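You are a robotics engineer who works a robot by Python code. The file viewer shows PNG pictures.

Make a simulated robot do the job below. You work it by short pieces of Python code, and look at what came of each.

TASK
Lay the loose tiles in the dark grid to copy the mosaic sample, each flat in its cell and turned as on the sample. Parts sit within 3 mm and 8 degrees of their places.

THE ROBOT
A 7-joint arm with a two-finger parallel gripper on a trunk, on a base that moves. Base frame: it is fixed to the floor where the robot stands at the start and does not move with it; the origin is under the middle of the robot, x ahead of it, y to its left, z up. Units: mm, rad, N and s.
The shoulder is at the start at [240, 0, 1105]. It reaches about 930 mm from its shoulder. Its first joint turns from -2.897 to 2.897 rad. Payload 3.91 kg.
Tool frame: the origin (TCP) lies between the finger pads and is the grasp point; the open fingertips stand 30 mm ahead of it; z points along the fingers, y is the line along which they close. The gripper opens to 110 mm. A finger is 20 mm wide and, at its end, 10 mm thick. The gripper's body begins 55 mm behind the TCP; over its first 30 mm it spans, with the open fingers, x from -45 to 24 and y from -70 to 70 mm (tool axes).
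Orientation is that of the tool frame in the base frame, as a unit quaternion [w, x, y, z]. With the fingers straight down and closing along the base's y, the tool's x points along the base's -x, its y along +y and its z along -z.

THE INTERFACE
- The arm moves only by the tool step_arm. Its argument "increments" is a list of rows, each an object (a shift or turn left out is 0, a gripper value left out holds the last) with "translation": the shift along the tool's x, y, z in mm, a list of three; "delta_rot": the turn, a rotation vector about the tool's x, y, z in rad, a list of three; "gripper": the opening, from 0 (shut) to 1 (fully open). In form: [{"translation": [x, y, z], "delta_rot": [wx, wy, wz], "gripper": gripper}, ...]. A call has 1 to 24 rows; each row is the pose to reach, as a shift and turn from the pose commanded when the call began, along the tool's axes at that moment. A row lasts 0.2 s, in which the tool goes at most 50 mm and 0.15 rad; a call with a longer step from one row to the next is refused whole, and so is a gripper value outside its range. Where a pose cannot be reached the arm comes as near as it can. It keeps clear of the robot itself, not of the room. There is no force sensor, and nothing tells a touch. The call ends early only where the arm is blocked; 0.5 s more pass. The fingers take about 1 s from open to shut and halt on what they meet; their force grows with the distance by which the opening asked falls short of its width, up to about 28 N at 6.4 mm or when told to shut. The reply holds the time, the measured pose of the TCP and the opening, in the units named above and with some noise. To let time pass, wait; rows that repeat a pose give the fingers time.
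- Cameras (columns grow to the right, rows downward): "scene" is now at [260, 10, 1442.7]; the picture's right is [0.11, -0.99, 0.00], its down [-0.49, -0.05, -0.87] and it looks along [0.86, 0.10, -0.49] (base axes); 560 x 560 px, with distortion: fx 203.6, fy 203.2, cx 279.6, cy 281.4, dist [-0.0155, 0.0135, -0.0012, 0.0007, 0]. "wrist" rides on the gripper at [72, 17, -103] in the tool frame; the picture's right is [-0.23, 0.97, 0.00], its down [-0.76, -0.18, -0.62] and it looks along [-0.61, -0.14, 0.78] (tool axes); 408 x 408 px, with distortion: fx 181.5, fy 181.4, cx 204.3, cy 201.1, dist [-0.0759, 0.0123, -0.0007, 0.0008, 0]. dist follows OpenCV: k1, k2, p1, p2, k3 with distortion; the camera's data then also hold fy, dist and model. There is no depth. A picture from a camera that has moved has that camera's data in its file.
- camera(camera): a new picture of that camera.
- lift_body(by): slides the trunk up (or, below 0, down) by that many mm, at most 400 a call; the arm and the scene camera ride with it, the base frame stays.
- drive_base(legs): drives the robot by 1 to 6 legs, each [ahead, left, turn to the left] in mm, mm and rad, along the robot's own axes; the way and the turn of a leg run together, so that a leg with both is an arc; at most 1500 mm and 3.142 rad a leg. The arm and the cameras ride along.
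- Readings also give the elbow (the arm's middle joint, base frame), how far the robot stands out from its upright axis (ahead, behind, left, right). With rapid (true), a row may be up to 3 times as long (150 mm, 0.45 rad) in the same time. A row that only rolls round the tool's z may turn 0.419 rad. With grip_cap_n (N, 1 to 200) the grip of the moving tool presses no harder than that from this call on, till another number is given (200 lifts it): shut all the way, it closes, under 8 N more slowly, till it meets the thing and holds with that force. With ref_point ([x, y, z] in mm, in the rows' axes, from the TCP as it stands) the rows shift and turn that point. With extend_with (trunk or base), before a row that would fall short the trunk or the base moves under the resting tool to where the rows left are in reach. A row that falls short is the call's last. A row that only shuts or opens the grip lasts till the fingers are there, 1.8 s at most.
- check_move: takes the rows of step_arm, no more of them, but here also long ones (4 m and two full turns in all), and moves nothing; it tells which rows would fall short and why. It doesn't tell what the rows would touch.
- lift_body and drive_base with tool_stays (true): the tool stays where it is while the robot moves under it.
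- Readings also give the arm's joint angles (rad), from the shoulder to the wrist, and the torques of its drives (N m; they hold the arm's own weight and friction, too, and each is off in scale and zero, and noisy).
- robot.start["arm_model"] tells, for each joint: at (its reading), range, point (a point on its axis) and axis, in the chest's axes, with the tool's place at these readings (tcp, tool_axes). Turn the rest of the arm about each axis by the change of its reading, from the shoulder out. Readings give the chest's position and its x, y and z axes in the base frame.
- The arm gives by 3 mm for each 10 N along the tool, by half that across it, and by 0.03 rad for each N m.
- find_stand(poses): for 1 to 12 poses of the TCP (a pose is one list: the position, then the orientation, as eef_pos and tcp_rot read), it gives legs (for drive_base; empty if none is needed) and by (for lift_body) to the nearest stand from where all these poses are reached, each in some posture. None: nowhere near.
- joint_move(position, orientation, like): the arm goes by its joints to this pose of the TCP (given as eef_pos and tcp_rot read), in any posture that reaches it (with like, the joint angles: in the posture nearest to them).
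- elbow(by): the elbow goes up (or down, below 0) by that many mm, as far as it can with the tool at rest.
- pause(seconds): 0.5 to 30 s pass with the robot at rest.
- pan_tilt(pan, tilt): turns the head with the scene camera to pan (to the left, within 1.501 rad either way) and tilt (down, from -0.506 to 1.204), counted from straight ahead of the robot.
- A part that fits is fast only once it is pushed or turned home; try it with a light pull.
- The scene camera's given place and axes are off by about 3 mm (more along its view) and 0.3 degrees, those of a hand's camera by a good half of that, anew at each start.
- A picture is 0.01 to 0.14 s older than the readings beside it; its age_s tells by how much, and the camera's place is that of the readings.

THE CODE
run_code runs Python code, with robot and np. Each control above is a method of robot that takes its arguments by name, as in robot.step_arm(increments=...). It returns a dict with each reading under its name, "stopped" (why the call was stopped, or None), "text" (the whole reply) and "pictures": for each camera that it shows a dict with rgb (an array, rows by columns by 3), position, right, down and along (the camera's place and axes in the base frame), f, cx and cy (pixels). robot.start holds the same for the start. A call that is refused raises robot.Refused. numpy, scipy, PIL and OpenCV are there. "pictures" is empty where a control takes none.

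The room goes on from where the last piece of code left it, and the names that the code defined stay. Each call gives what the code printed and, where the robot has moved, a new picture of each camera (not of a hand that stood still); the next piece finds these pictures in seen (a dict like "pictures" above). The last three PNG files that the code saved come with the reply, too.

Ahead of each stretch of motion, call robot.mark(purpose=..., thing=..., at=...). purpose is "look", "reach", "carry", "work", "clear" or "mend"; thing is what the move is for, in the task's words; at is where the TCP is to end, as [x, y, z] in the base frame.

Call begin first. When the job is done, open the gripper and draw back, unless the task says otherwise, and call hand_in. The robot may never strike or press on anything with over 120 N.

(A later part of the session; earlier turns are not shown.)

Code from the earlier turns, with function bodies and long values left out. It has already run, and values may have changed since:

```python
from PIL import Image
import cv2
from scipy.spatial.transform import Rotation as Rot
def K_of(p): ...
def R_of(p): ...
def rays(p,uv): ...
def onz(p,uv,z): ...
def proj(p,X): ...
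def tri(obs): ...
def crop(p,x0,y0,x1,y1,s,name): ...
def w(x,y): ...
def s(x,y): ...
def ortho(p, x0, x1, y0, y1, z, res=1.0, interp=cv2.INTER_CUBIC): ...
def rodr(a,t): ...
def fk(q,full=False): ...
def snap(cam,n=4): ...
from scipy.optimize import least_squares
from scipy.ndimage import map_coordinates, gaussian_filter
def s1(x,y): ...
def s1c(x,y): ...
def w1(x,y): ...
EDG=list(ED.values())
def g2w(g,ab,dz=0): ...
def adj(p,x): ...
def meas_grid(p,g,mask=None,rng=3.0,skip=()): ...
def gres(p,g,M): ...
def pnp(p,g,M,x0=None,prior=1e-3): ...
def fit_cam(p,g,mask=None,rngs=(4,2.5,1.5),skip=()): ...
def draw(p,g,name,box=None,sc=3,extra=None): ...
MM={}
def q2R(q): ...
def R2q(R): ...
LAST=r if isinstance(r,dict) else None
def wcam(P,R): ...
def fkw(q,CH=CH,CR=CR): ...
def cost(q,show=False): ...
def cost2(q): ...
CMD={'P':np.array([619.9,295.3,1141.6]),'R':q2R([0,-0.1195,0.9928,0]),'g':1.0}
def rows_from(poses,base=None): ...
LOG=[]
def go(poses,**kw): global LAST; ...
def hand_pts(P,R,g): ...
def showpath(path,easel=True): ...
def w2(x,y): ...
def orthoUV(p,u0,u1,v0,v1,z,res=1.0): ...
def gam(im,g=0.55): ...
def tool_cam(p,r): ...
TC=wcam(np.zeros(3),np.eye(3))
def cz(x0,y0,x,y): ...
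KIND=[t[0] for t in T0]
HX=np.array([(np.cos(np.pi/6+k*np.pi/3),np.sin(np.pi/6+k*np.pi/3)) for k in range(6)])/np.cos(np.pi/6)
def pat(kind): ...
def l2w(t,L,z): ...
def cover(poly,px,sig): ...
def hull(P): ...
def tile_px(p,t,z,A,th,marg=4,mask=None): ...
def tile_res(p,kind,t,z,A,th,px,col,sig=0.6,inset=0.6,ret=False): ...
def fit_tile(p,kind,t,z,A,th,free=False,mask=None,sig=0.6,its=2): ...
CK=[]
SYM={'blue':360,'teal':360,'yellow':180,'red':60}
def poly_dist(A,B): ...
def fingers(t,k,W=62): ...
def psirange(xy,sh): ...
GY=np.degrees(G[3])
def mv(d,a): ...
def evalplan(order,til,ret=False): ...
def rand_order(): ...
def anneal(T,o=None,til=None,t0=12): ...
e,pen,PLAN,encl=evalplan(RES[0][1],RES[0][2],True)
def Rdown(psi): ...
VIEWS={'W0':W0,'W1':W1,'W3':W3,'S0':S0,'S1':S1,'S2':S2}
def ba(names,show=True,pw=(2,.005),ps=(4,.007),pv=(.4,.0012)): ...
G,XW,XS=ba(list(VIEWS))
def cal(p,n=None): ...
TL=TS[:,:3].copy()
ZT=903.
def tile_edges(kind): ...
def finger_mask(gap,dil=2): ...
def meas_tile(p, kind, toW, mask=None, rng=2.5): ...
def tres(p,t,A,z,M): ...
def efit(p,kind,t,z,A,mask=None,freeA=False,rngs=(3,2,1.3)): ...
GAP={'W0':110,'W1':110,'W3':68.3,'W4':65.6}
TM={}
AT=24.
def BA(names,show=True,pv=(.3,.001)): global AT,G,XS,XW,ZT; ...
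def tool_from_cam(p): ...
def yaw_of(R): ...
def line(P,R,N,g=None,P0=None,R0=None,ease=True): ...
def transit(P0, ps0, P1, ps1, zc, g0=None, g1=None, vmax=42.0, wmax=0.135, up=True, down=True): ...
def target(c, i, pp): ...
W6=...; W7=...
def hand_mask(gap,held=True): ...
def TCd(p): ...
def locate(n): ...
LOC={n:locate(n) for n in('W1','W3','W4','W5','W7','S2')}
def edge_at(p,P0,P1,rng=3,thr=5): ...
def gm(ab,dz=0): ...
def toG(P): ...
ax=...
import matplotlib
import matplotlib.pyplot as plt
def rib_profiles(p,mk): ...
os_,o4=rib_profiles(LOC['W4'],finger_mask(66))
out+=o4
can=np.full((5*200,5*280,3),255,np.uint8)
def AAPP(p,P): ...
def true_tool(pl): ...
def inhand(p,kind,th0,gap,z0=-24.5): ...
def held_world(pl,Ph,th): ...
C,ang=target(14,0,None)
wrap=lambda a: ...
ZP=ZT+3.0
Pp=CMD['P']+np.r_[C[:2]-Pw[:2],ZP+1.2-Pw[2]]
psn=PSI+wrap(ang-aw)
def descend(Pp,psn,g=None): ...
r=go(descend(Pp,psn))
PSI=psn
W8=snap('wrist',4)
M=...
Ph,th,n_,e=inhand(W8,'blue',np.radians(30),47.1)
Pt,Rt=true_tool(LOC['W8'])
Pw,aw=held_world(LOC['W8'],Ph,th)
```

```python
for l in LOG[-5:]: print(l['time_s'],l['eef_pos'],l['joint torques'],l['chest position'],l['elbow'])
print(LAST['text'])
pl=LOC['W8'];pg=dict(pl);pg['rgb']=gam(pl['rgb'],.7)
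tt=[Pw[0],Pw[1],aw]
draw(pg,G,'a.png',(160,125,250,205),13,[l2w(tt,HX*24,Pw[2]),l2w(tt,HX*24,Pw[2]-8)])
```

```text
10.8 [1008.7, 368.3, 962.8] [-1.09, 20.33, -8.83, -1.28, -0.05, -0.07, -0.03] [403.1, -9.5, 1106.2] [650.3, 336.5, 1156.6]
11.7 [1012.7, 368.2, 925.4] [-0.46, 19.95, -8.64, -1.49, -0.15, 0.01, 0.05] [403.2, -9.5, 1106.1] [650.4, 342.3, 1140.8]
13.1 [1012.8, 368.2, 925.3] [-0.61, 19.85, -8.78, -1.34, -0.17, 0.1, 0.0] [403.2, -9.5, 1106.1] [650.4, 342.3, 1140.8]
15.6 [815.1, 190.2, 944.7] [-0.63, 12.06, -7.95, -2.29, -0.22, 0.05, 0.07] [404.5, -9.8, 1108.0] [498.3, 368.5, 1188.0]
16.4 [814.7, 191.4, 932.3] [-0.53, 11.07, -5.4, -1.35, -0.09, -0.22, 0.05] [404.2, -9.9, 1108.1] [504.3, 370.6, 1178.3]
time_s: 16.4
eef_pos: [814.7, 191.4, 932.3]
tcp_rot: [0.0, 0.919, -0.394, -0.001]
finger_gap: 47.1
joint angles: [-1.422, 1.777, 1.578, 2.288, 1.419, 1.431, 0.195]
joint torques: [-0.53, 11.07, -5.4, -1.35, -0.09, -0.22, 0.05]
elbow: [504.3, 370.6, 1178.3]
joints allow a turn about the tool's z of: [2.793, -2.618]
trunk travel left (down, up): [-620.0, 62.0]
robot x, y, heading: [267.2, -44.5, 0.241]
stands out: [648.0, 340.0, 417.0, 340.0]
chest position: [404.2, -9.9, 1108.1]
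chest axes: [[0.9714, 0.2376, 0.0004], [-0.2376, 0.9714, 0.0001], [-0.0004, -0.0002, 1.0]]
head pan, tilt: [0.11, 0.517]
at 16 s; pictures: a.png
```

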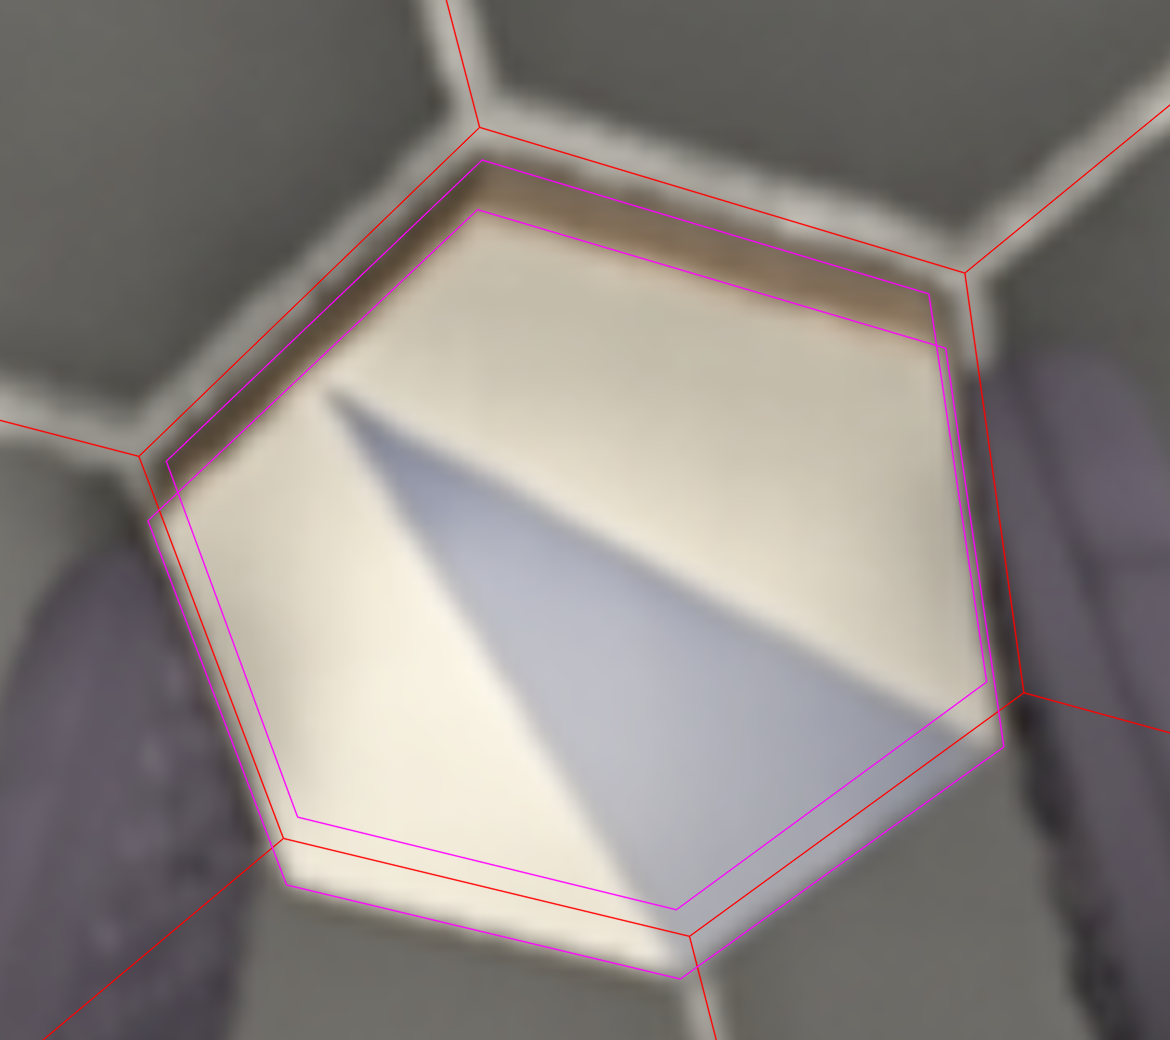

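```python
for p in (W6,W7,W8):
    Ph,th,n_,e=inhand(p,'blue',np.radians(30),47.1);q=TCd(p);tt=[Ph[0],Ph[1],th]
    for k in range(6):
        a,b=HX[k]*24,HX[(k+1)%6]*24;m=l2w(tt,(a+b)/2,0)[0]
        if m[0]<5: continue
        zs=np.arange(4,-17,-1.);pr=[]
        for dz in zs:
            uv=proj(q,l2w(tt,a+(b-a)*np.linspace(.2,.8,15)[:,None],Ph[2]+dz))
            pr.append([map_coordinates(p['rgb'][...,c].astype(float),[uv[:,1],uv[:,0]],order=3).mean() for c in (0,2)])
        pr=np.array(pr);print(m[:2].round(),'R',pr[:,0].round().astype(int));print('          R-B',(pr[:,0]-pr[:,1]).round().astype(int))
print(zs)
```

```text
[ 22. -13.] R [177 175 168 155 139 124 113 107 104 104 103 100  96  89  81  74  68  64  63  63  63]
          R-B [36 39 43 46 47 48 47 45 44 42 39 37 33 29 24 20 16 13 10  8  7]
[22. 11.] R [174 165 154 140 126 114 103  96  90  87  85  82  79  76  73  70  67  65  64  63  62]
          R-B [39 41 42 43 43 42 41 40 38 36 33 30 27 24 21 18 16 13 11 10  8]
[ 21. -13.] R [181 181 175 165 152 140 131 126 124 124 124 122 118 109  96  80  65  53  47  45  44]
          R-B [36 40 44 48 50 52 53 52 51 50 48 46 42 38 32 27 21 16 12  9  7]
[21. 11.] R [190 178 162 144 125 108  94  85  79  75  72  69  65  60  53  46  40  34  29  26  24]
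          R-B [38 39 40 40 40 39 38 37 36 33 31 29 26 23 20 18 15 13 11  9  7]
[ 22. -13.] R [177 175 168 154 137 119 106  99  96  95  92  89  87  89  98 111 126 139 146 148 146]
          R-B [36 39 42 45 46 45 44 42 40 38 35 32 29 26 22 19 17 15 14 13 13]
[22. 11.] R [181 167 149 130 110  92  78  68  61  57  56  56  58  63  69  77  85  93  99 104 108]
          R-B [35 36 36 35 34 33 31 30 27 25 23 21 19 17 15 14 13 13 12 11 11]
[  4.   3.   2.   1.   0.  -1.  -2.  -3.  -4.  -5.  -6.  -7.  -8.  -9. -10. -11. -12. -13. -14. -15. -16.]
at 16 s; pictures: none, as the robot has not moved
```

```python
for n in ('W4','W5'):
    p=LOC[n];cg=toG(p['position'])[0];os_=np.arange(116,134,.75);pr=[]
    for a in os_:
        uv=proj(p,gm(np.c_[np.full(20,a),np.linspace(60,105,20) if n=='W4' else np.linspace(85,108,20)]))
        pr.append(map_coordinates(p['rgb'].astype(float).mean(2),[uv[:,1],uv[:,0]],order=3,mode='nearest').mean())
    print(n,'slope',((128-cg[0])/cg[2]).round(2));print(np.c_[os_,pr].T.round(1))
p=LOC['W1'];cg=toG(p['position'])[0];os_=np.arange(-134,-118,.75);pr=[]
for a in os_:
    uv=proj(p,gm(np.c_[np.full(20,a),np.linspace(20,100,20)]))
    pr.append(map_coordinates(p['rgb'].astype(float).mean(2),[uv[:,1],uv[:,0]],order=3,mode='nearest').mean())
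print('W1 slope',((-127-cg[0])/cg[2]).round(2));print(np.c_[os_,pr].T.round(1))
```

```text
W4 slope -0.8
[[116.  116.8 117.5 118.2 119.  119.8 120.5 121.2 122.  122.8 123.5 124.2 125.  125.8 126.5 127.2 128.  128.8 129.5 130.2 131.  131.8 132.5 133.2]
 [ 81.8  79.3  78.   77.1  76.7  77.   77.8  78.7  79.2  79.7  80.1  80.4  80.6  80.7  81.   81.   80.9  81.2  81.9  80.   66.3  40.2  17.1  13.8]]
W5 slope -1.03
[[116.  116.8 117.5 118.2 119.  119.8 120.5 121.2 122.  122.8 123.5 124.2 125.  125.8 126.5 127.2 128.  128.8 129.5 130.2 131.  131.8 132.5 133.2]
 [ 78.1  78.1  78.2  78.2  78.1  78.2  78.1  78.2  78.2  78.2  78.3  78.3  78.6  78.6  78.5  78.6  78.7  78.8  78.9  79.4  80.1  73.4  50.3  24. ]]
W1 slope 0.2
[[-134.  -133.2 -132.5 -131.8 -131.  -130.2 -129.5 -128.8 -128.  -127.2 -126.5 -125.8 -125.  -124.2 -123.5 -122.8 -122.  -121.2 -120.5 -119.8 -119.  -118.2]
 [ 105.1  104.3  103.7  102.3   98.3   90.5   80.7   73.9   73.3   77.4   82.2   85.    85.7   85.3   84.9   84.9   85.8   87.7   90.5   93.4   95.7   97. ]]
at 16 s; pictures: none, as the robot has not moved
```

```python
for n in ('W4','W5'):
    p=LOC[n];cg=toG(p['position'])[0];os_=np.arange(128,141,.5);pr=[]
    for a in os_:
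        uv=proj(p,gm(np.c_[np.full(20,a),np.linspace(60,105,20) if n=='W4' else np.linspace(85,108,20)]))
        pr.append(map_coordinates(p['rgb'].astype(float).mean(2),[uv[:,1],uv[:,0]],order=3,mode='nearest').mean())
    print(n,'slope',((132-cg[0])/cg[2]).round(2));print(np.c_[os_,pr].T.round(1))
```

```text
W4 slope -0.78
[[128.  128.5 129.  129.5 130.  130.5 131.  131.5 132.  132.5 133.  133.5 134.  134.5 135.  135.5 136.  136.5 137.  137.5 138.  138.5 139.  139.5 140.  140.5]
 [ 80.9  81.1  81.4  81.9  81.4  77.2  66.3  49.5  31.2  17.1  12.1  18.3  33.6  52.4  68.4  78.   82.7  86.   89.2  92.1  94.4  96.3  97.9  99.2 100.2 101. ]]
W5 slope -1.0
[[128.  128.5 129.  129.5 130.  130.5 131.  131.5 132.  132.5 133.  133.5 134.  134.5 135.  135.5 136.  136.5 137.  137.5 138.  138.5 139.  139.5 140.  140.5]
 [ 78.7  78.8  78.8  78.9  79.2  79.7  80.1  77.4  67.3  50.3  31.8  17.9  11.1   9.   10.4  18.2  33.2  50.8  64.4  72.4  78.   82.8  86.7  89.7  92.1  94.1]]
at 16 s; pictures: none, as the robot has not moved
```

```python
P0=CMD['P'].copy();R0=CMD['R'];up=np.array([0,0,1.])
robot.mark(purpose='clear',thing='blue-point tile',at=[float(v) for v in P0+20*up])
r=go([(P0+1.8*up,R0,None),(P0+1.8*up,R0,0.55),(P0+11*up,R0,0.55),(P0+20*up,R0,0.55)])
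print(r['joint torques'])
W9=snap('wrist',4);VIEWS['W9']=W9;GAP['W9']=r['finger_gap']
mk=finger_mask(r['finger_gap'],3)
x,M=fit_cam(cal(W9),G,mk,(4,2.5,2),skip=(14,));MM['W9']=M
for i_ in (6,7):
    xx,M=efit(cal(W9),KIND[i_],TL[i_],ZT,AT+.15,mk,True)
    if xx is not None: TM['W9',i_]=M
LOC['W9']=pl=locate('W9')
Pt,Rt=true_tool(pl);print('true tool - cmd',Pt-CMD['P'],np.degrees(Rot.from_matrix(Rt@CMD['R'].T).as_rotvec()))
def laid(pl,c,mk,z0=905.):
    C,ang=target(c,0,None)
    x,M=efit(pl,CK[c],[C[0],C[1],ang],z0,AT+.2,mk,True)
    if x is None: return None
    k=AAPP(pl,np.r_[C[:2],z0])/x[3];P=pl['position']+(np.r_[x[:2],z0]-pl['position'])*k
    return dict(at_z0=(x[:2]-C[:2]).round(2),bysize=np.r_[P[:2]-C[:2],P[2]].round(2),ang=np.degrees(wrap(x[2]-ang)).round(2),n=len(M),rms=tres(pl,x,x[3],z0,M).std().round(2))
print(laid(pl,14,finger_mask(r['finger_gap'],1)))
S9=snap('scene',3)
crop(gam(W9['rgb'],.8),150,110,270,210,10,'a.png')
```

```text
t 17.8 pos [815.4, 192.1, 948.7] err [ 0.2  0.6 -1.1] [ 0.05  0.11 -0.15] gap 60.3 q [-1.431, 1.798, 1.532, 2.283, 1.374, 1.452, 0.204] stopped None
[-0.78, 12.81, -7.72, -2.2, -0.18, 0.02, 0.03]
true tool - cmd [ 0.10668019  0.43666835 -1.17791188] [-0.09678494 -0.0236526  -0.17963282]
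{'at_z0': array([0.23, 0.58]), 'bysize': array([  0.57,   0.01, 906.31]), 'ang': np.float64(-0.01), 'n': 32, 'rms': np.float64(0.15)}
at 18 s; pictures: scene, wrist, a.png
```

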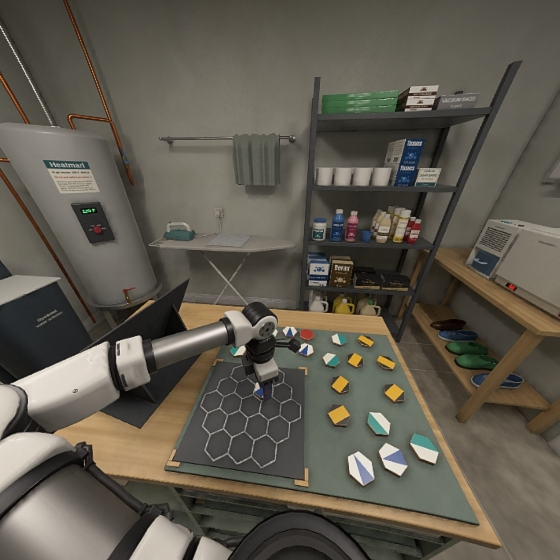

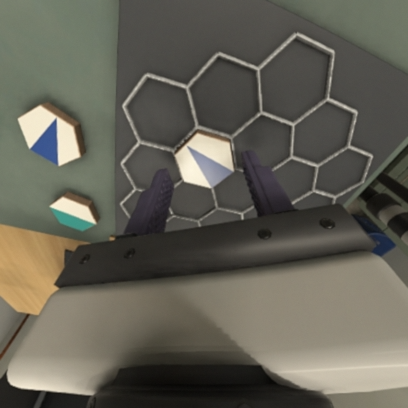

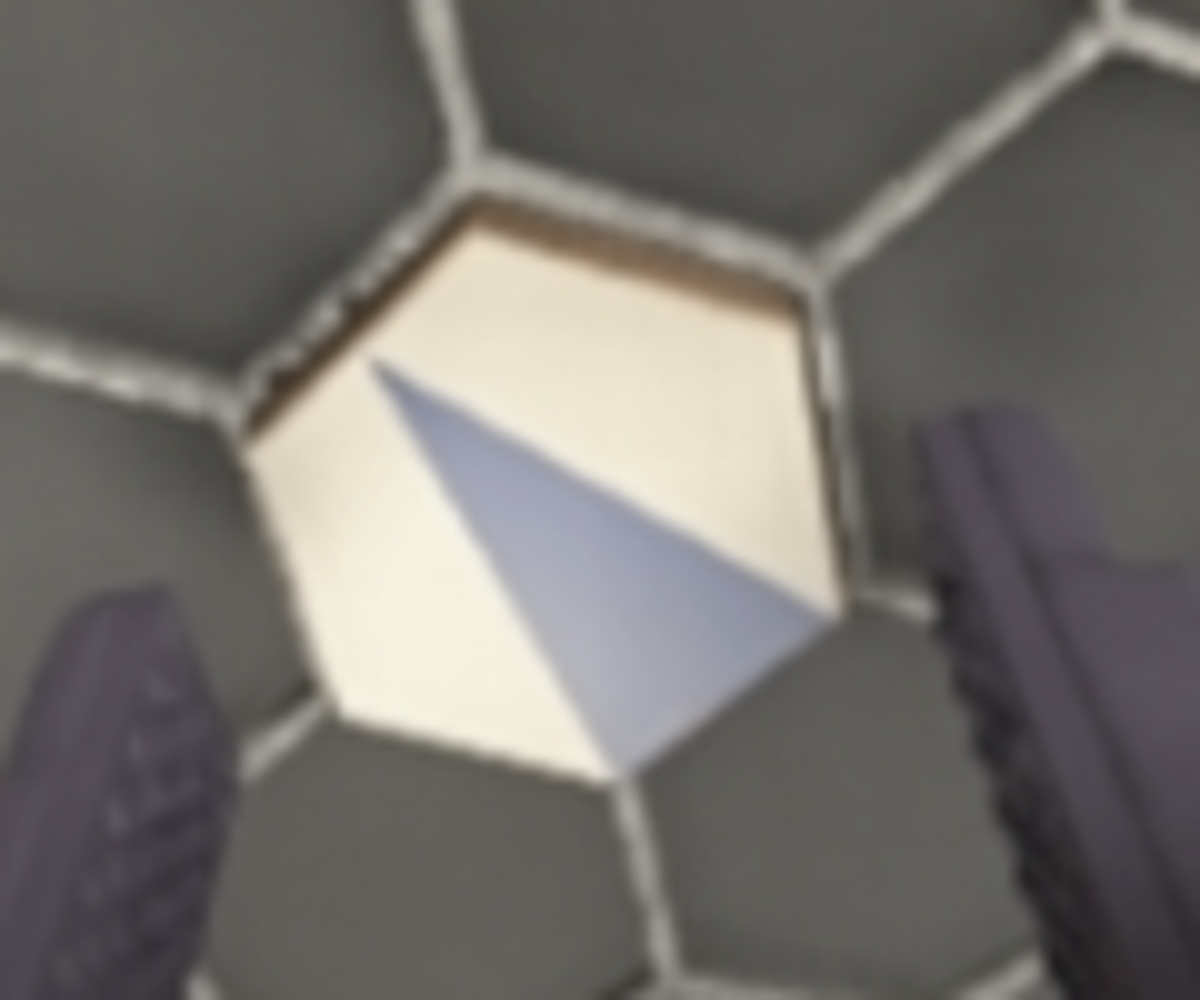

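```python
DONE={14:0};LAIDV=[('W9',LOC['W9'])]
STEP=1;OPEN=0.55
def shoulder():
    return np.array(LAST['chest position'])[:2]+100*np.array(LAST['chest axes'][0])[:2]
def sag(xy): return -0.3-max(0,np.linalg.norm(xy-shoulder())-380)/250*1.3
def loose(): return [i for i in range(19) if i not in DONE.values()]
def checked(path):
    for k in range(0,len(path),24):
        if k: break
        ck=robot.check_move(increments=rows_from(path[:24]))['text']
        if 'every row' not in ck: print(ck);showpath(path);raise RuntimeError('not in reach')
    assert len(path)<=24,len(path)
def fl(P): return [float(v) for v in P]
NAME={'blue':'blue-point tile','teal':'teal-and-white tile','yellow':'yellow-band tile','red':'red tile'}
def reach(step):
    global PSI,WP,THH
    i,c,o=PLAN[step];t=TL[i]
    k=round((np.radians(o[0])-t[2]-np.pi/2)/(np.pi/3));ps=t[2]+np.pi/2+k*np.pi/3
    THH=wrap(t[2]-ps)
    others=[j for j in loose() if j!=i]
    clr=min([poly_dist(F,l2w(TL[j],HX*24,0)[:,:2]) for F in fingers(t,k%3,60.5) for j in others]+[99])
    assert clr>4,clr
    Pg=np.array([t[0],t[1],ZT+26-sag(t[:2])])
    path=transit(CMD['P'],PSI,Pg,ps,966,OPEN,OPEN);checked(path)
    robot.mark(purpose='reach',thing=NAME[KIND[i]],at=fl(Pg))
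    r=go(path);PSI=ps
    WP=snap('wrist',3);WP['gap']=r['finger_gap'];WP['cmd']=dict(CMD)
    Ph,th,n_,e=inhand(WP,KIND[i],THH,r['finger_gap'],-26.)
    print('tile',i,KIND[i],'clear',round(clr),'in tool',Ph.round(2),'turn',np.degrees(wrap(th-THH)).round(2),n_,e.round(2),'torq',r['joint torques'],'elbow',r['elbow'])
    return Ph,th
Ph,th=reach(1)
S10=snap('scene',3)
crop(gam(WP['rgb'],.8),140,110,280,220,8,'a.png')
```

```text
t 20.0 pos [1060.2, 191.8, 927.4] err [ 0. -0. -1.] [-0.32 -0.04  0.07] gap 60.3 q [-0.785, 1.696, 1.649, 1.438, 1.433, 1.508, 0.908] stopped None
tile 2 blue clear 29 in tool [  0.3   -0.5  -26.12] turn -0.01 32 0.14 torq [-1.26, 18.88, -9.06, -1.17, -0.08, -0.06, -0.02] elbow [716.4, 300.1, 1149.1]
at 20 s; pictures: scene, wrist, a.png
```

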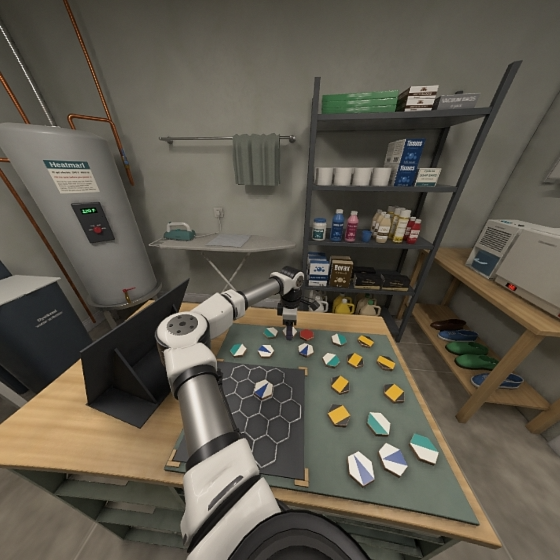

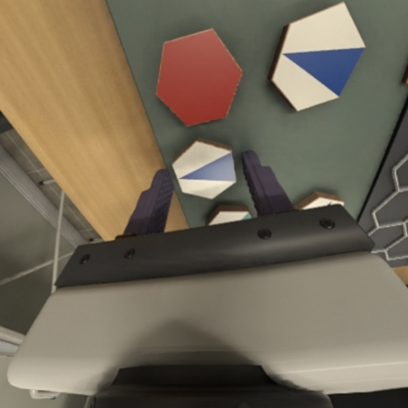

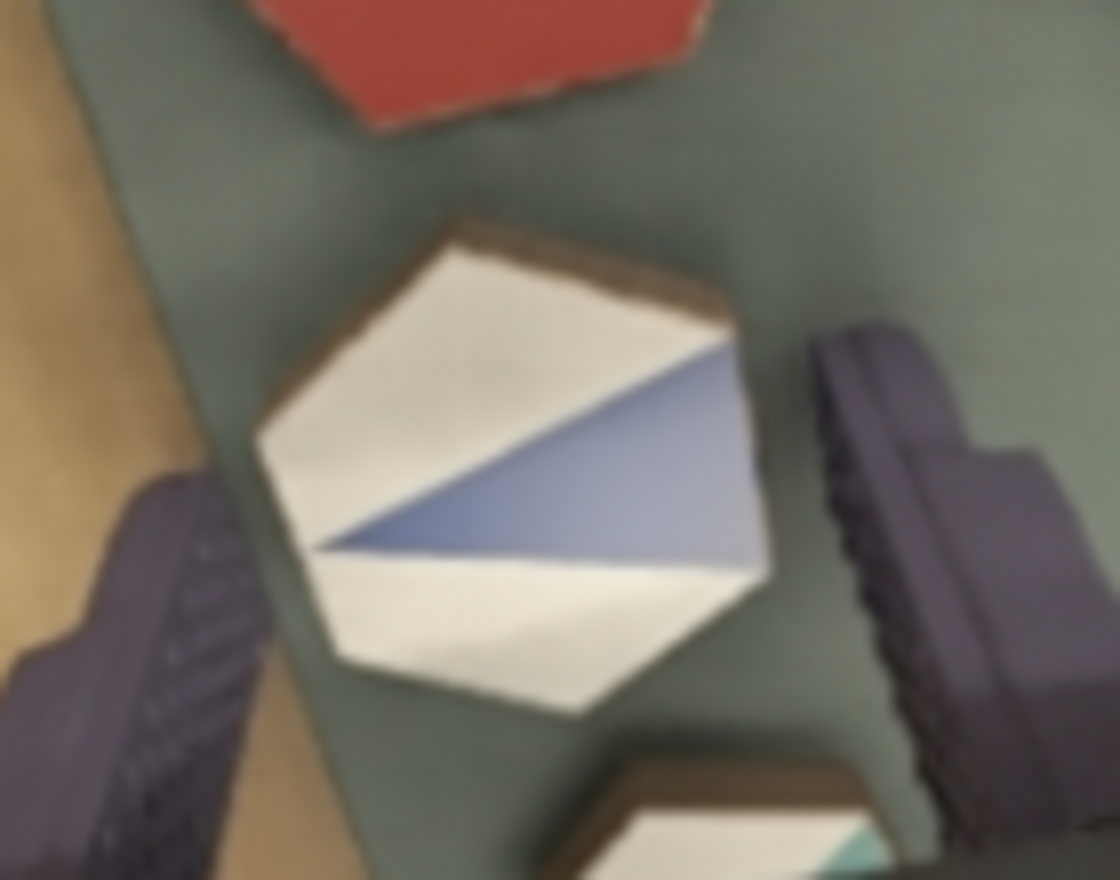

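```python
ZP=905.3
LP={14:np.r_[target(14,0,0)[0][:2]+[.3,.4],target(14,0,0)[1]]}
LOBS={}
def laid_mask(p,excl=(),dil=2):
    m=np.zeros(p['rgb'].shape[:2],np.uint8)
    for c,t in LP.items():
        if c in excl: continue
        P=l2w(t,HX*24,ZP)
        if ((P-p['position'])@p['along']).min()<15: continue
        uv=proj(p,P)
        if np.abs(uv).max()<1500: cv2.fillConvexPoly(m,np.int32(np.round(uv)),1)
    return cv2.dilate(m,np.ones((2*dil+1,2*dil+1)))
def infront(p,P):
    c=(np.array(P)-p['position'])@R_of(p);return c[2]>40 and np.hypot(c[0],c[1])<1.6*c[2]
def EB(p): return .22 if p['rgb'].shape[0]==408 else .12
def Aap(p,t,z): return AT+EB(p)*np.linalg.norm(p['position']-np.r_[t[:2],z])/p['f']
def survey(p,mk,excl=(),name=None,use_loose=True,verbose=True):
    p0=cal(p);x=np.zeros(6);sc=p['rgb'].shape[0]!=408
    if mk is None: mk=np.zeros(p['rgb'].shape[:2],np.uint8)
    for rg in ((3.5,2,1.5) if not sc else (1.5,1.2)):
        q=adj(p0,x)
        Mg=meas_grid(q,G,mk|laid_mask(q,dil=2 if not sc else 1),rg) if infront(q,G[:3]) or True else np.zeros((0,6))
        if len(Mg): Mg=Mg[[infront(q,P) for P in g2w(G,Mg[:,:2])]]
        T=[]
        for c,t in LP.items():
            if c not in excl and infront(q,np.r_[t[:2],ZP]):
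                A=Aap(q,t,ZP);M=meas_tile(q,CK[c],lambda L:l2w(t,L*A,ZP),mk,min(rg,2.2))
                if len(M)>3: T.append((('c',c),t,ZP,A,M,.5))
        for i in loose() if use_loose else []:
            t=TL[i]
            if ('t',i) not in excl and infront(q,np.r_[t[:2],ZT]):
                A=Aap(q,t,ZT);M=meas_tile(q,KIND[i],lambda L:l2w(t,L*A,ZT),mk,rg)
                if len(M)>3: T.append((('t',i),t,ZT,A,M,1.3))
        def f(y):
            q=adj(p0,y);R=[y[:3]/.7,y[3:]/.0018]
            if len(Mg): R.append(gres(q,G,Mg)/.2)
            return np.concatenate(R+[tres(q,t,A,z,M)/sg for k,t,z,A,M,sg in T])
        o=least_squares(f,x,x_scale=[1,1,1,.003,.003,.003],loss='soft_l1',f_scale=1.5);x=o.x
    q=adj(p0,x);q['Mg']=Mg;q['T']=T
    if verbose: print('  survey: lines',len(Mg),'rms %.2f'%(gres(q,G,Mg).std() if len(Mg) else 0),'tiles',[k[0]+str(k[1]) for k,*_ in T],'shift',x[:3].round(1),np.degrees(x[3:]).round(2))
    return q
def note_laid(q,mk,cs=None,show=True):
    for c in (cs if cs is not None else list(LP)):
        if not infront(q,np.r_[LP[c][:2],ZP]): continue
        x,M=efit(q,CK[c],LP[c],ZP,Aap(q,LP[c],ZP),mk,False,(2.2,1.5) if q['rgb'].shape[0]==408 else (1.2,1))
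        if x is not None and len(M)>=10: LOBS.setdefault(c,[]).append((q,M))
def solve_laid(c,free=False):
    ob=LOBS[c];C,ang=target(c,0,0)
    def f(y):
        R=[]
        for q,M in ob:
            L=M[:,:2]*Aap(q,y,ZP);P=l2w(y,L,ZP);d=P[:,:2]-y[:2];P[:,2]+=y[3]+d@y[4:6]
            R.append(((proj(q,P)-M[:,2:4])*M[:,4:6]).sum(1)/.25)
        return np.concatenate(R+[y[3:]*([.05,2,2] if free else [100,1e4,1e4]),(y[:2]-C[:2])/2])
    o=least_squares(f,np.r_[LP[c],0,0,0],x_scale=[1,1,.04,1,.04,.04],loss='soft_l1',f_scale=1.5);y=o.x
    sd=np.sqrt(np.diag(np.linalg.inv(o.jac.T@o.jac)))
    if not free: LP[c]=y[:3]
    return 'cell %d views %d off %s turn %.1f'%(c,len(ob),(y[:2]-C[:2]).round(2),np.degrees(wrap(y[2]-ang)))+(' top %.2f+-%.2f tilt %s+-%.1f'%(ZP+y[3],sd[3],np.degrees(y[4:6]).round(1),np.degrees(sd[4:6].max())) if free else '')
def grip(Ph=None,th=None,want=-26.):
    i=PLAN[STEP][0];rows=[]
    dz=want-Ph[2]
    if abs(dz)>.9: rows.append((CMD['P']+[0,0,-dz],CMD['R'],OPEN));print('  height mended by',-dz)
    robot.mark(purpose='reach',thing=NAME[KIND[i]],at=fl(CMD['P']))
    P=rows[0][0] if rows else CMD['P']
    r=go(rows+[(P,CMD['R'],0.0)])
    assert 45.5<r['finger_gap']<49,r['finger_gap']
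def carry(step,Ph,ztop=913.):
    global PSI,WH,QH,HELD
    i,c,o=PLAN[step];C,ang=target(c,i,None)
    psp=G[3]+np.radians(round((o[1]-GY)/60)*60)
    assert abs(wrap((psp+THH-ang)*360/SYM[KIND[i]]))<.05,(psp,THH,ang)
    off=Rot.from_euler('z',psp).apply([Ph[0],-.65,0])
    Pn=np.array([C[0]-off[0],C[1]-off[1],ztop-Ph[2]-sag(C[:2])])+BIAS
    path=transit(CMD['P'],PSI,Pn,psp,968);checked(path)
    robot.mark(purpose='carry',thing=NAME[KIND[i]],at=fl(Pn-[0,0,ztop-ZP]))
    DONE[c]=i
    r=go(path);PSI=psp
    return measure(step)
def measure(step):
    global WH,QH,HELD
    i,c,o=PLAN[step];C,ang=target(c,i,None);r=LAST
    WH=snap('wrist',3);mk=hand_mask(r['finger_gap']);QH=survey(WH,mk)
    Ph,th,n_,e=inhand(WH,KIND[i],THH,r['finger_gap'],-26.)
    Pt,Rt=true_tool(QH);Pw,aw=held_world(QH,Ph,th);sy=360/SYM[KIND[i]];da=wrap((aw-ang)*sy)/sy
    print('  held',Ph.round(2),np.degrees(wrap(th-THH)).round(2),n_,e.round(2),'| tool-cmd',(Pt-CMD['P']).round(2),np.degrees(Rot.from_matrix(Rt@CMD['R'].T).as_rotvec()).round(2))
    print('  tile-cell',(Pw[:2]-C[:2]).round(2),'top',Pw[2].round(2),'turn',np.degrees(da).round(2),'torq',r['joint torques'])
    HELD=(Pw,da,Ph);note_laid(QH,mk)
    return HELD
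BIAS=np.array([0,-.3,0])
note_laid(LOC['W9'],finger_mask(60.3,1))
q10=survey(S10,None,excl=(14,('t',2)));note_laid(q10,None)
grip(Ph,th);carry(1,Ph)
print(solve_laid(14,True))
crop(gam(WH['rgb'],.8),130,60,300,220,7,'a.png')
```

```text
survey: lines 90 rms 0.11 tiles ['t1', 't3', 't4', 't5', 't6', 't7', 't8', 't9', 't10', 't11', 't12', 't13', 't14', 't15', 't16', 't17', 't18'] shift [-0.4  0.2  0.1] [-0.01  0.01 -0.01]
t 21.2 pos [1060.2, 191.8, 927.3] err [ 0.  -0.  -1.1] [-0.23 -0.11  0.07] gap 47.3 q [-0.785, 1.696, 1.649, 1.44, 1.435, 1.506, 0.906] stopped None
t 23.6 pos [802.2, 242.1, 938.0] err [-0.6  0.3 -1.4] [0.   0.   0.14] gap 47.4 q [-1.531, 1.778, 1.555, 2.229, 1.396, 1.456, 0.356] stopped None
  survey: lines 47 rms 0.13 tiles ['c14', 't6', 't7'] shift [-0.4  1.1 -0.2] [ 0.04 -0.    0.08]
  held [  0.38  -0.89 -25.43] -0.05 24 0.17 | tool-cmd [ 0.48  1.04 -1.  ] [-0.05  0.12  0.05]
  tile-cell [0.3 0.5] top 912.98 turn -0.0 torq [-0.76, 13.07, -8.42, -1.73, -0.14, -0.06, -0.04]
cell 14 views 3 off [0.4  0.07] turn 0.1 top 906.20+-0.15 tilt [-0.9 -0.3]+-0.5
at 24 s; pictures: scene, wrist, a.png
```

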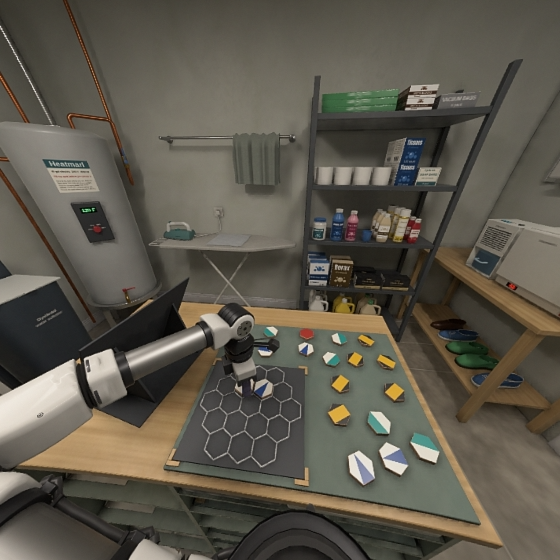

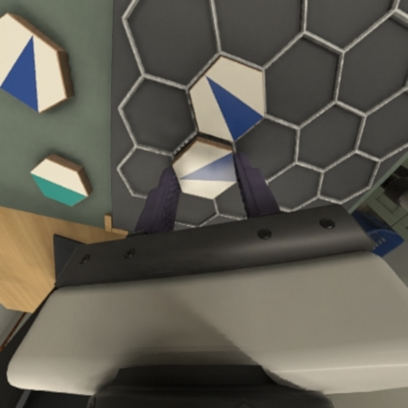

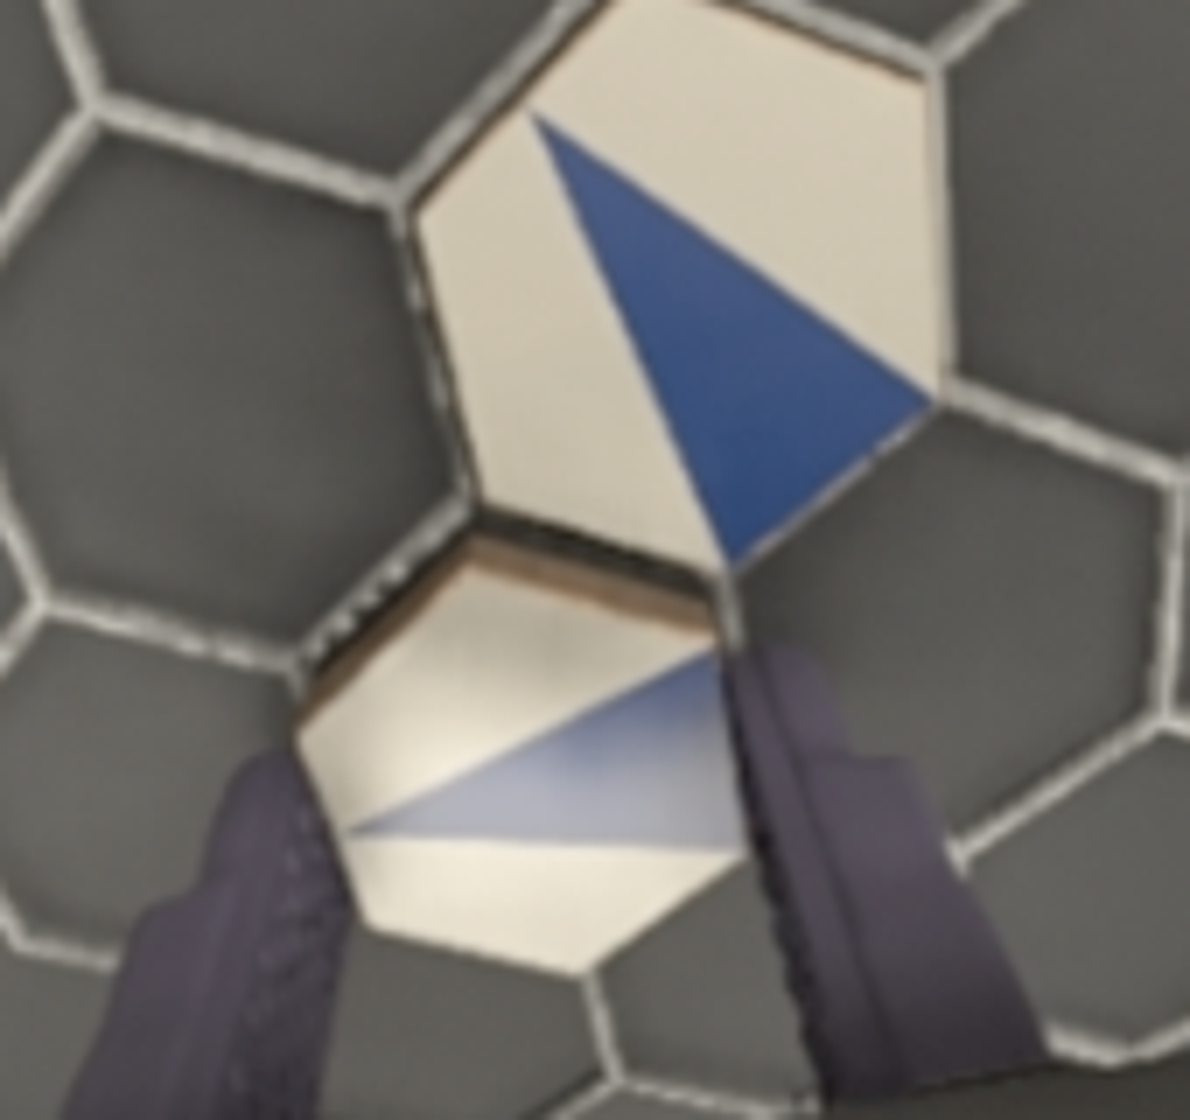

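```python
def gridonly(n):
    p=cal(VIEWS[n]);f=lambda x:np.r_[gres(adj(p,x),G,MM[n])/.15,x[:3]/.7,x[3:]/.002]
    return adj(p,least_squares(f,np.zeros(6),x_scale='jac',loss='soft_l1',f_scale=2).x)
for i in (6,7):
    ob=[(gridonly(n),TM[n,i]) for n in ('W3','W7','W8','W9','S2') if (n,i) in TM]+[(QH,M) for k,t,z,A,M,sg in QH['T'] if k==('t',i)]
    def f(y):
        R=[]
        for q,M in ob:
            L=M[:,:2]*Aap(q,y,ZT);P=l2w(y,L,ZT);d=P[:,:2]-y[:2];P[:,2]+=y[3]+d@y[4:6]
            R.append(((proj(q,P)-M[:,2:4])*M[:,4:6]).sum(1)/.25)
        return np.concatenate(R)
    y=least_squares(f,np.r_[TL[i],0,0,0],x_scale='jac',loss='soft_l1').x;print(i,len(ob),y[:2]-TL[i,:2],ZT+y[3],np.degrees(y[4:]))
q=QH;pg=dict(q);pg['rgb']=gam(q['rgb'],.7)
crop(pg,0,0,140,130,8,'a.png')
```

```text
6 6 [-0.23805361  0.14310043] 900.9536831088161 [0.17928261 0.15007478]
7 6 [-0.05597419  0.22986753] 900.7337877007416 [ 0.05048561 -0.01411575]
at 24 s; pictures: a.png
```

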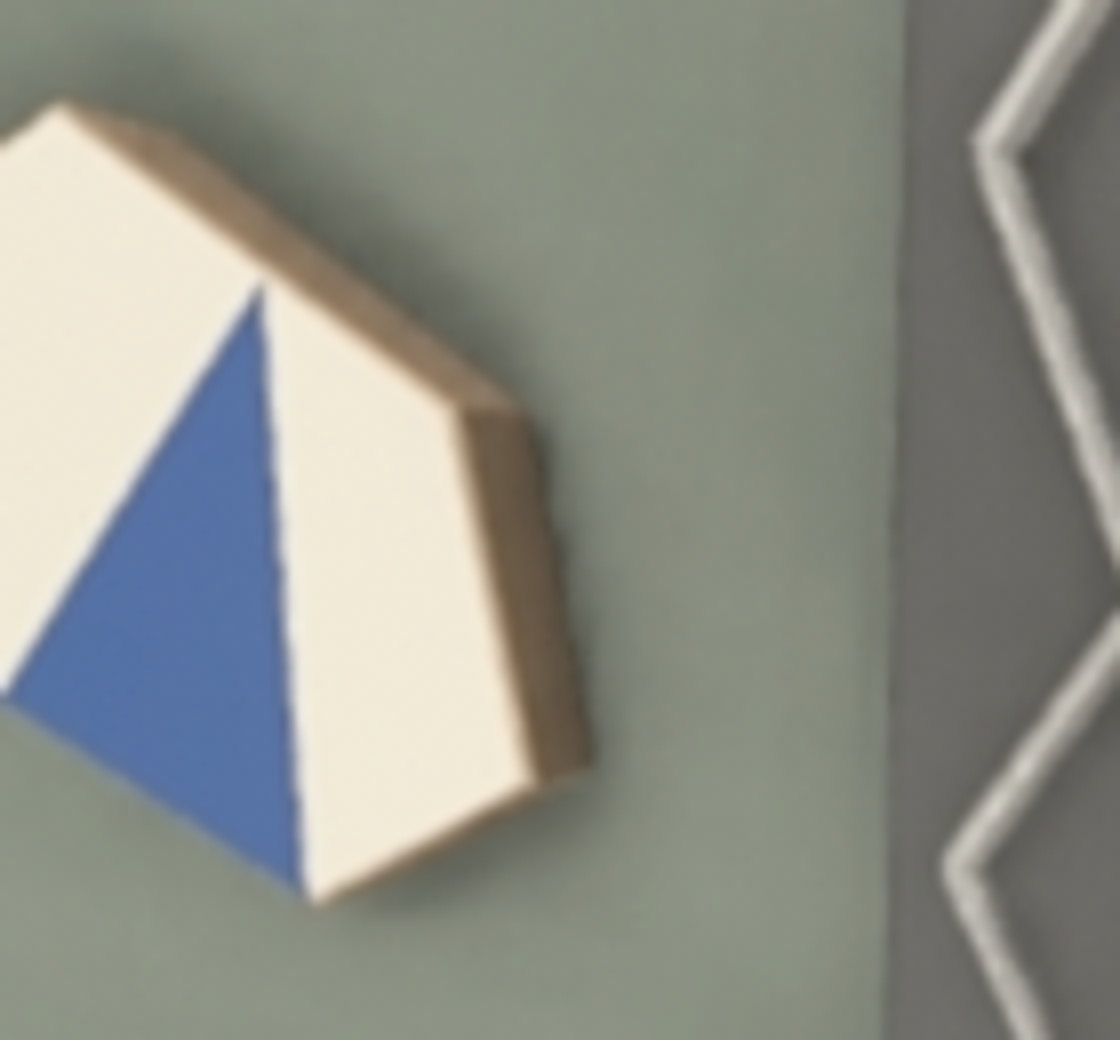

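```python
ZP=906.2;print(solve_laid(14))
def setdown(step,extra=0.3):
    global PSI
    i,c,o=PLAN[step];C,ang=target(c,i,None);Pw,da,Ph=HELD
    Pp=CMD['P']+np.r_[C[:2]-Pw[:2],ZP+extra-Pw[2]];psn=PSI-da;P0=CMD['P']
    assert np.linalg.norm((Pp-P0)[:2])<3.5 and abs(da)<.05
    rows=[(np.r_[Pp[:2],P0[2]+(Pp[2]-P0[2])*fz],Rdown(psn),None) for fz in (.3,.75,1)]
    robot.mark(purpose='carry',thing=NAME[KIND[i]],at=fl(Pp))
    r=go(rows);PSI=psn
    return measure(step)
setdown(1)
crop(gam(WH['rgb'],.8),130,60,300,220,7,'a.png')
```

```text
cell 14 views 3 off [0.38 0.05] turn -0.1
t 24.5 pos [803.0, 241.2, 934.0] err [ 0.5 -0.1  1.1] [0.   0.   0.14] gap 47.4 q [-1.529, 1.773, 1.571, 2.232, 1.41, 1.447, 0.351] stopped None
  survey: lines 44 rms 0.15 tiles ['c14', 't6', 't7'] shift [-0.2  0.5 -0.6] [0.07 0.1  0.05]
  held [  0.44  -0.89 -25.34] 0.0 24 0.16 | tool-cmd [ 0.88  0.81 -0.68] [-0.05  0.06  0.15]
  tile-cell [ 0.47 -0.27] top 906.92 turn 0.15 torq [-0.54, 12.31, -7.68, -1.24, -0.06, -0.16, -0.03]
at 25 s; pictures: scene, wrist, a.png
```

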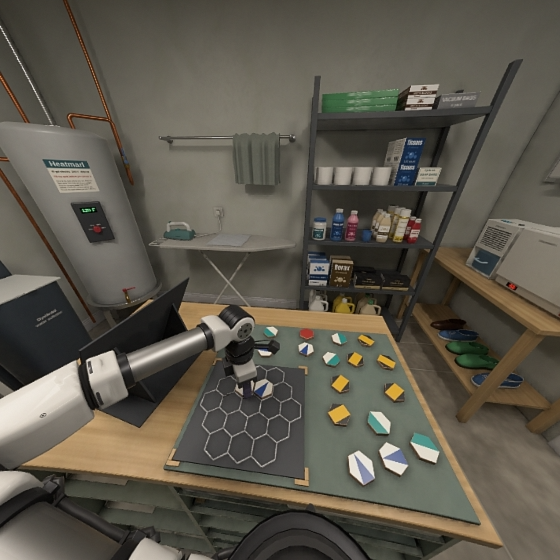

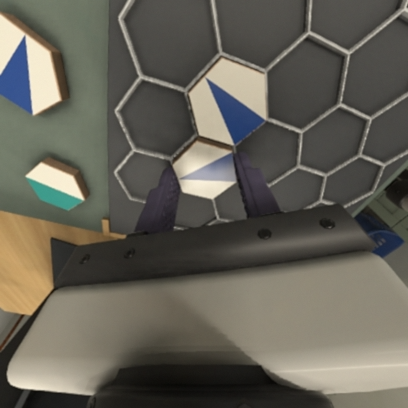

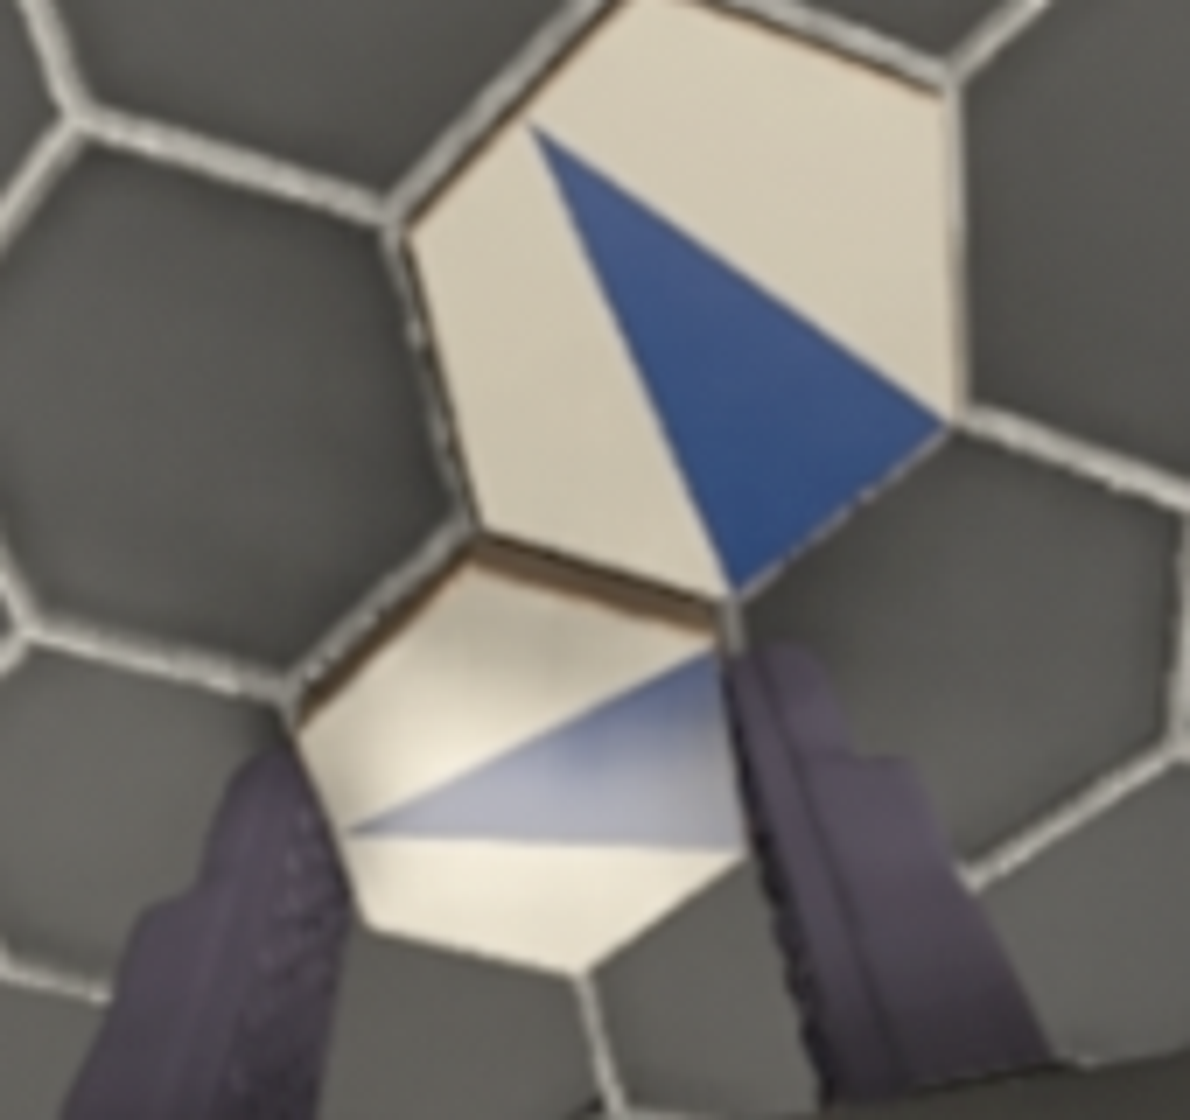

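```python
def release(step,lift=0.):
    global WR,QR
    i,c,o=PLAN[step];C,ang=target(c,i,None)
    robot.mark(purpose='clear',thing=NAME[KIND[i]],at=fl(CMD['P']))
    r=go([(CMD['P']+[0,0,lift],CMD['R'],None)]*(lift>0)+[(CMD['P']+[0,0,lift],CMD['R'],OPEN)])
    WR=snap('wrist',3);LP[c]=np.r_[C[:2],ang]
    QR=survey(WR,finger_mask(r['finger_gap'],3),excl=(c,));mk=finger_mask(r['finger_gap'],0)
    d=laid(QR,c,mk,ZP);print('  laid',d)
    note_laid(QR,mk)
    for c2 in LOBS: solve_laid(c2)
    return d
release(1)
Ph,th=reach(2)
SS=snap('scene',3);qs=survey(SS,None,excl=(14,13,('t',5)));note_laid(qs,None)
for c in LP: print(solve_laid(c,True))
crop(gam(WR['rgb'],.8),130,60,300,220,6,'a.png');crop(gam(WP['rgb'],.8),140,110,280,220,6,'b.png')
```

```text
t 25.6 pos [802.9, 241.1, 933.9] err [ 0.4 -0.2  1. ] [0.   0.   0.14] gap 60.1 q [-1.529, 1.773, 1.569, 2.232, 1.41, 1.447, 0.351] stopped None
  survey: lines 45 rms 0.19 tiles ['c14', 't6', 't7'] shift [-0.   0.5 -0.5] [0.06 0.06 0.01]
  laid {'at_z0': array([0.47, 0.18]), 'bysize': array([  0.54,   0.06, 906.45]), 'ang': np.float64(0.01), 'n': 32, 'rms': np.float64(0.19)}
t 28.9 pos [1111.1, -77.0, 928.8] err [1.8 0.3 0.2] [ 0.28  0.17 -0.03] gap 60.1 q [-0.246, 1.758, 1.742, 1.292, 1.344, 1.464, -0.307] stopped None
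tile 5 yellow clear 30 in tool [ -2.1   -1.47 -26.92] turn 0.05 16 0.13 torq [-0.96, 19.7, -8.57, -1.95, -0.05, -0.11, -0.06] elbow [831.4, 151.5, 1165.9]
  survey: lines 61 rms 0.09 tiles ['t3', 't4', 't6', 't7', 't8', 't9', 't10', 't11', 't12', 't13', 't14', 't15', 't16', 't17', 't18'] shift [0.3 0.5 0.3] [ 0.01 -0.01 -0.04]
cell 14 views 6 off [0.37 0.05] turn 0.1 top 906.21+-0.12 tilt [-1.9 -0.2]+-0.4
cell 13 views 2 off [0.51 0.04] turn 0.1 top 906.39+-0.21 tilt [-0.   0.4]+-0.4
at 29 s; pictures: scene, wrist, a.png, b.png
```

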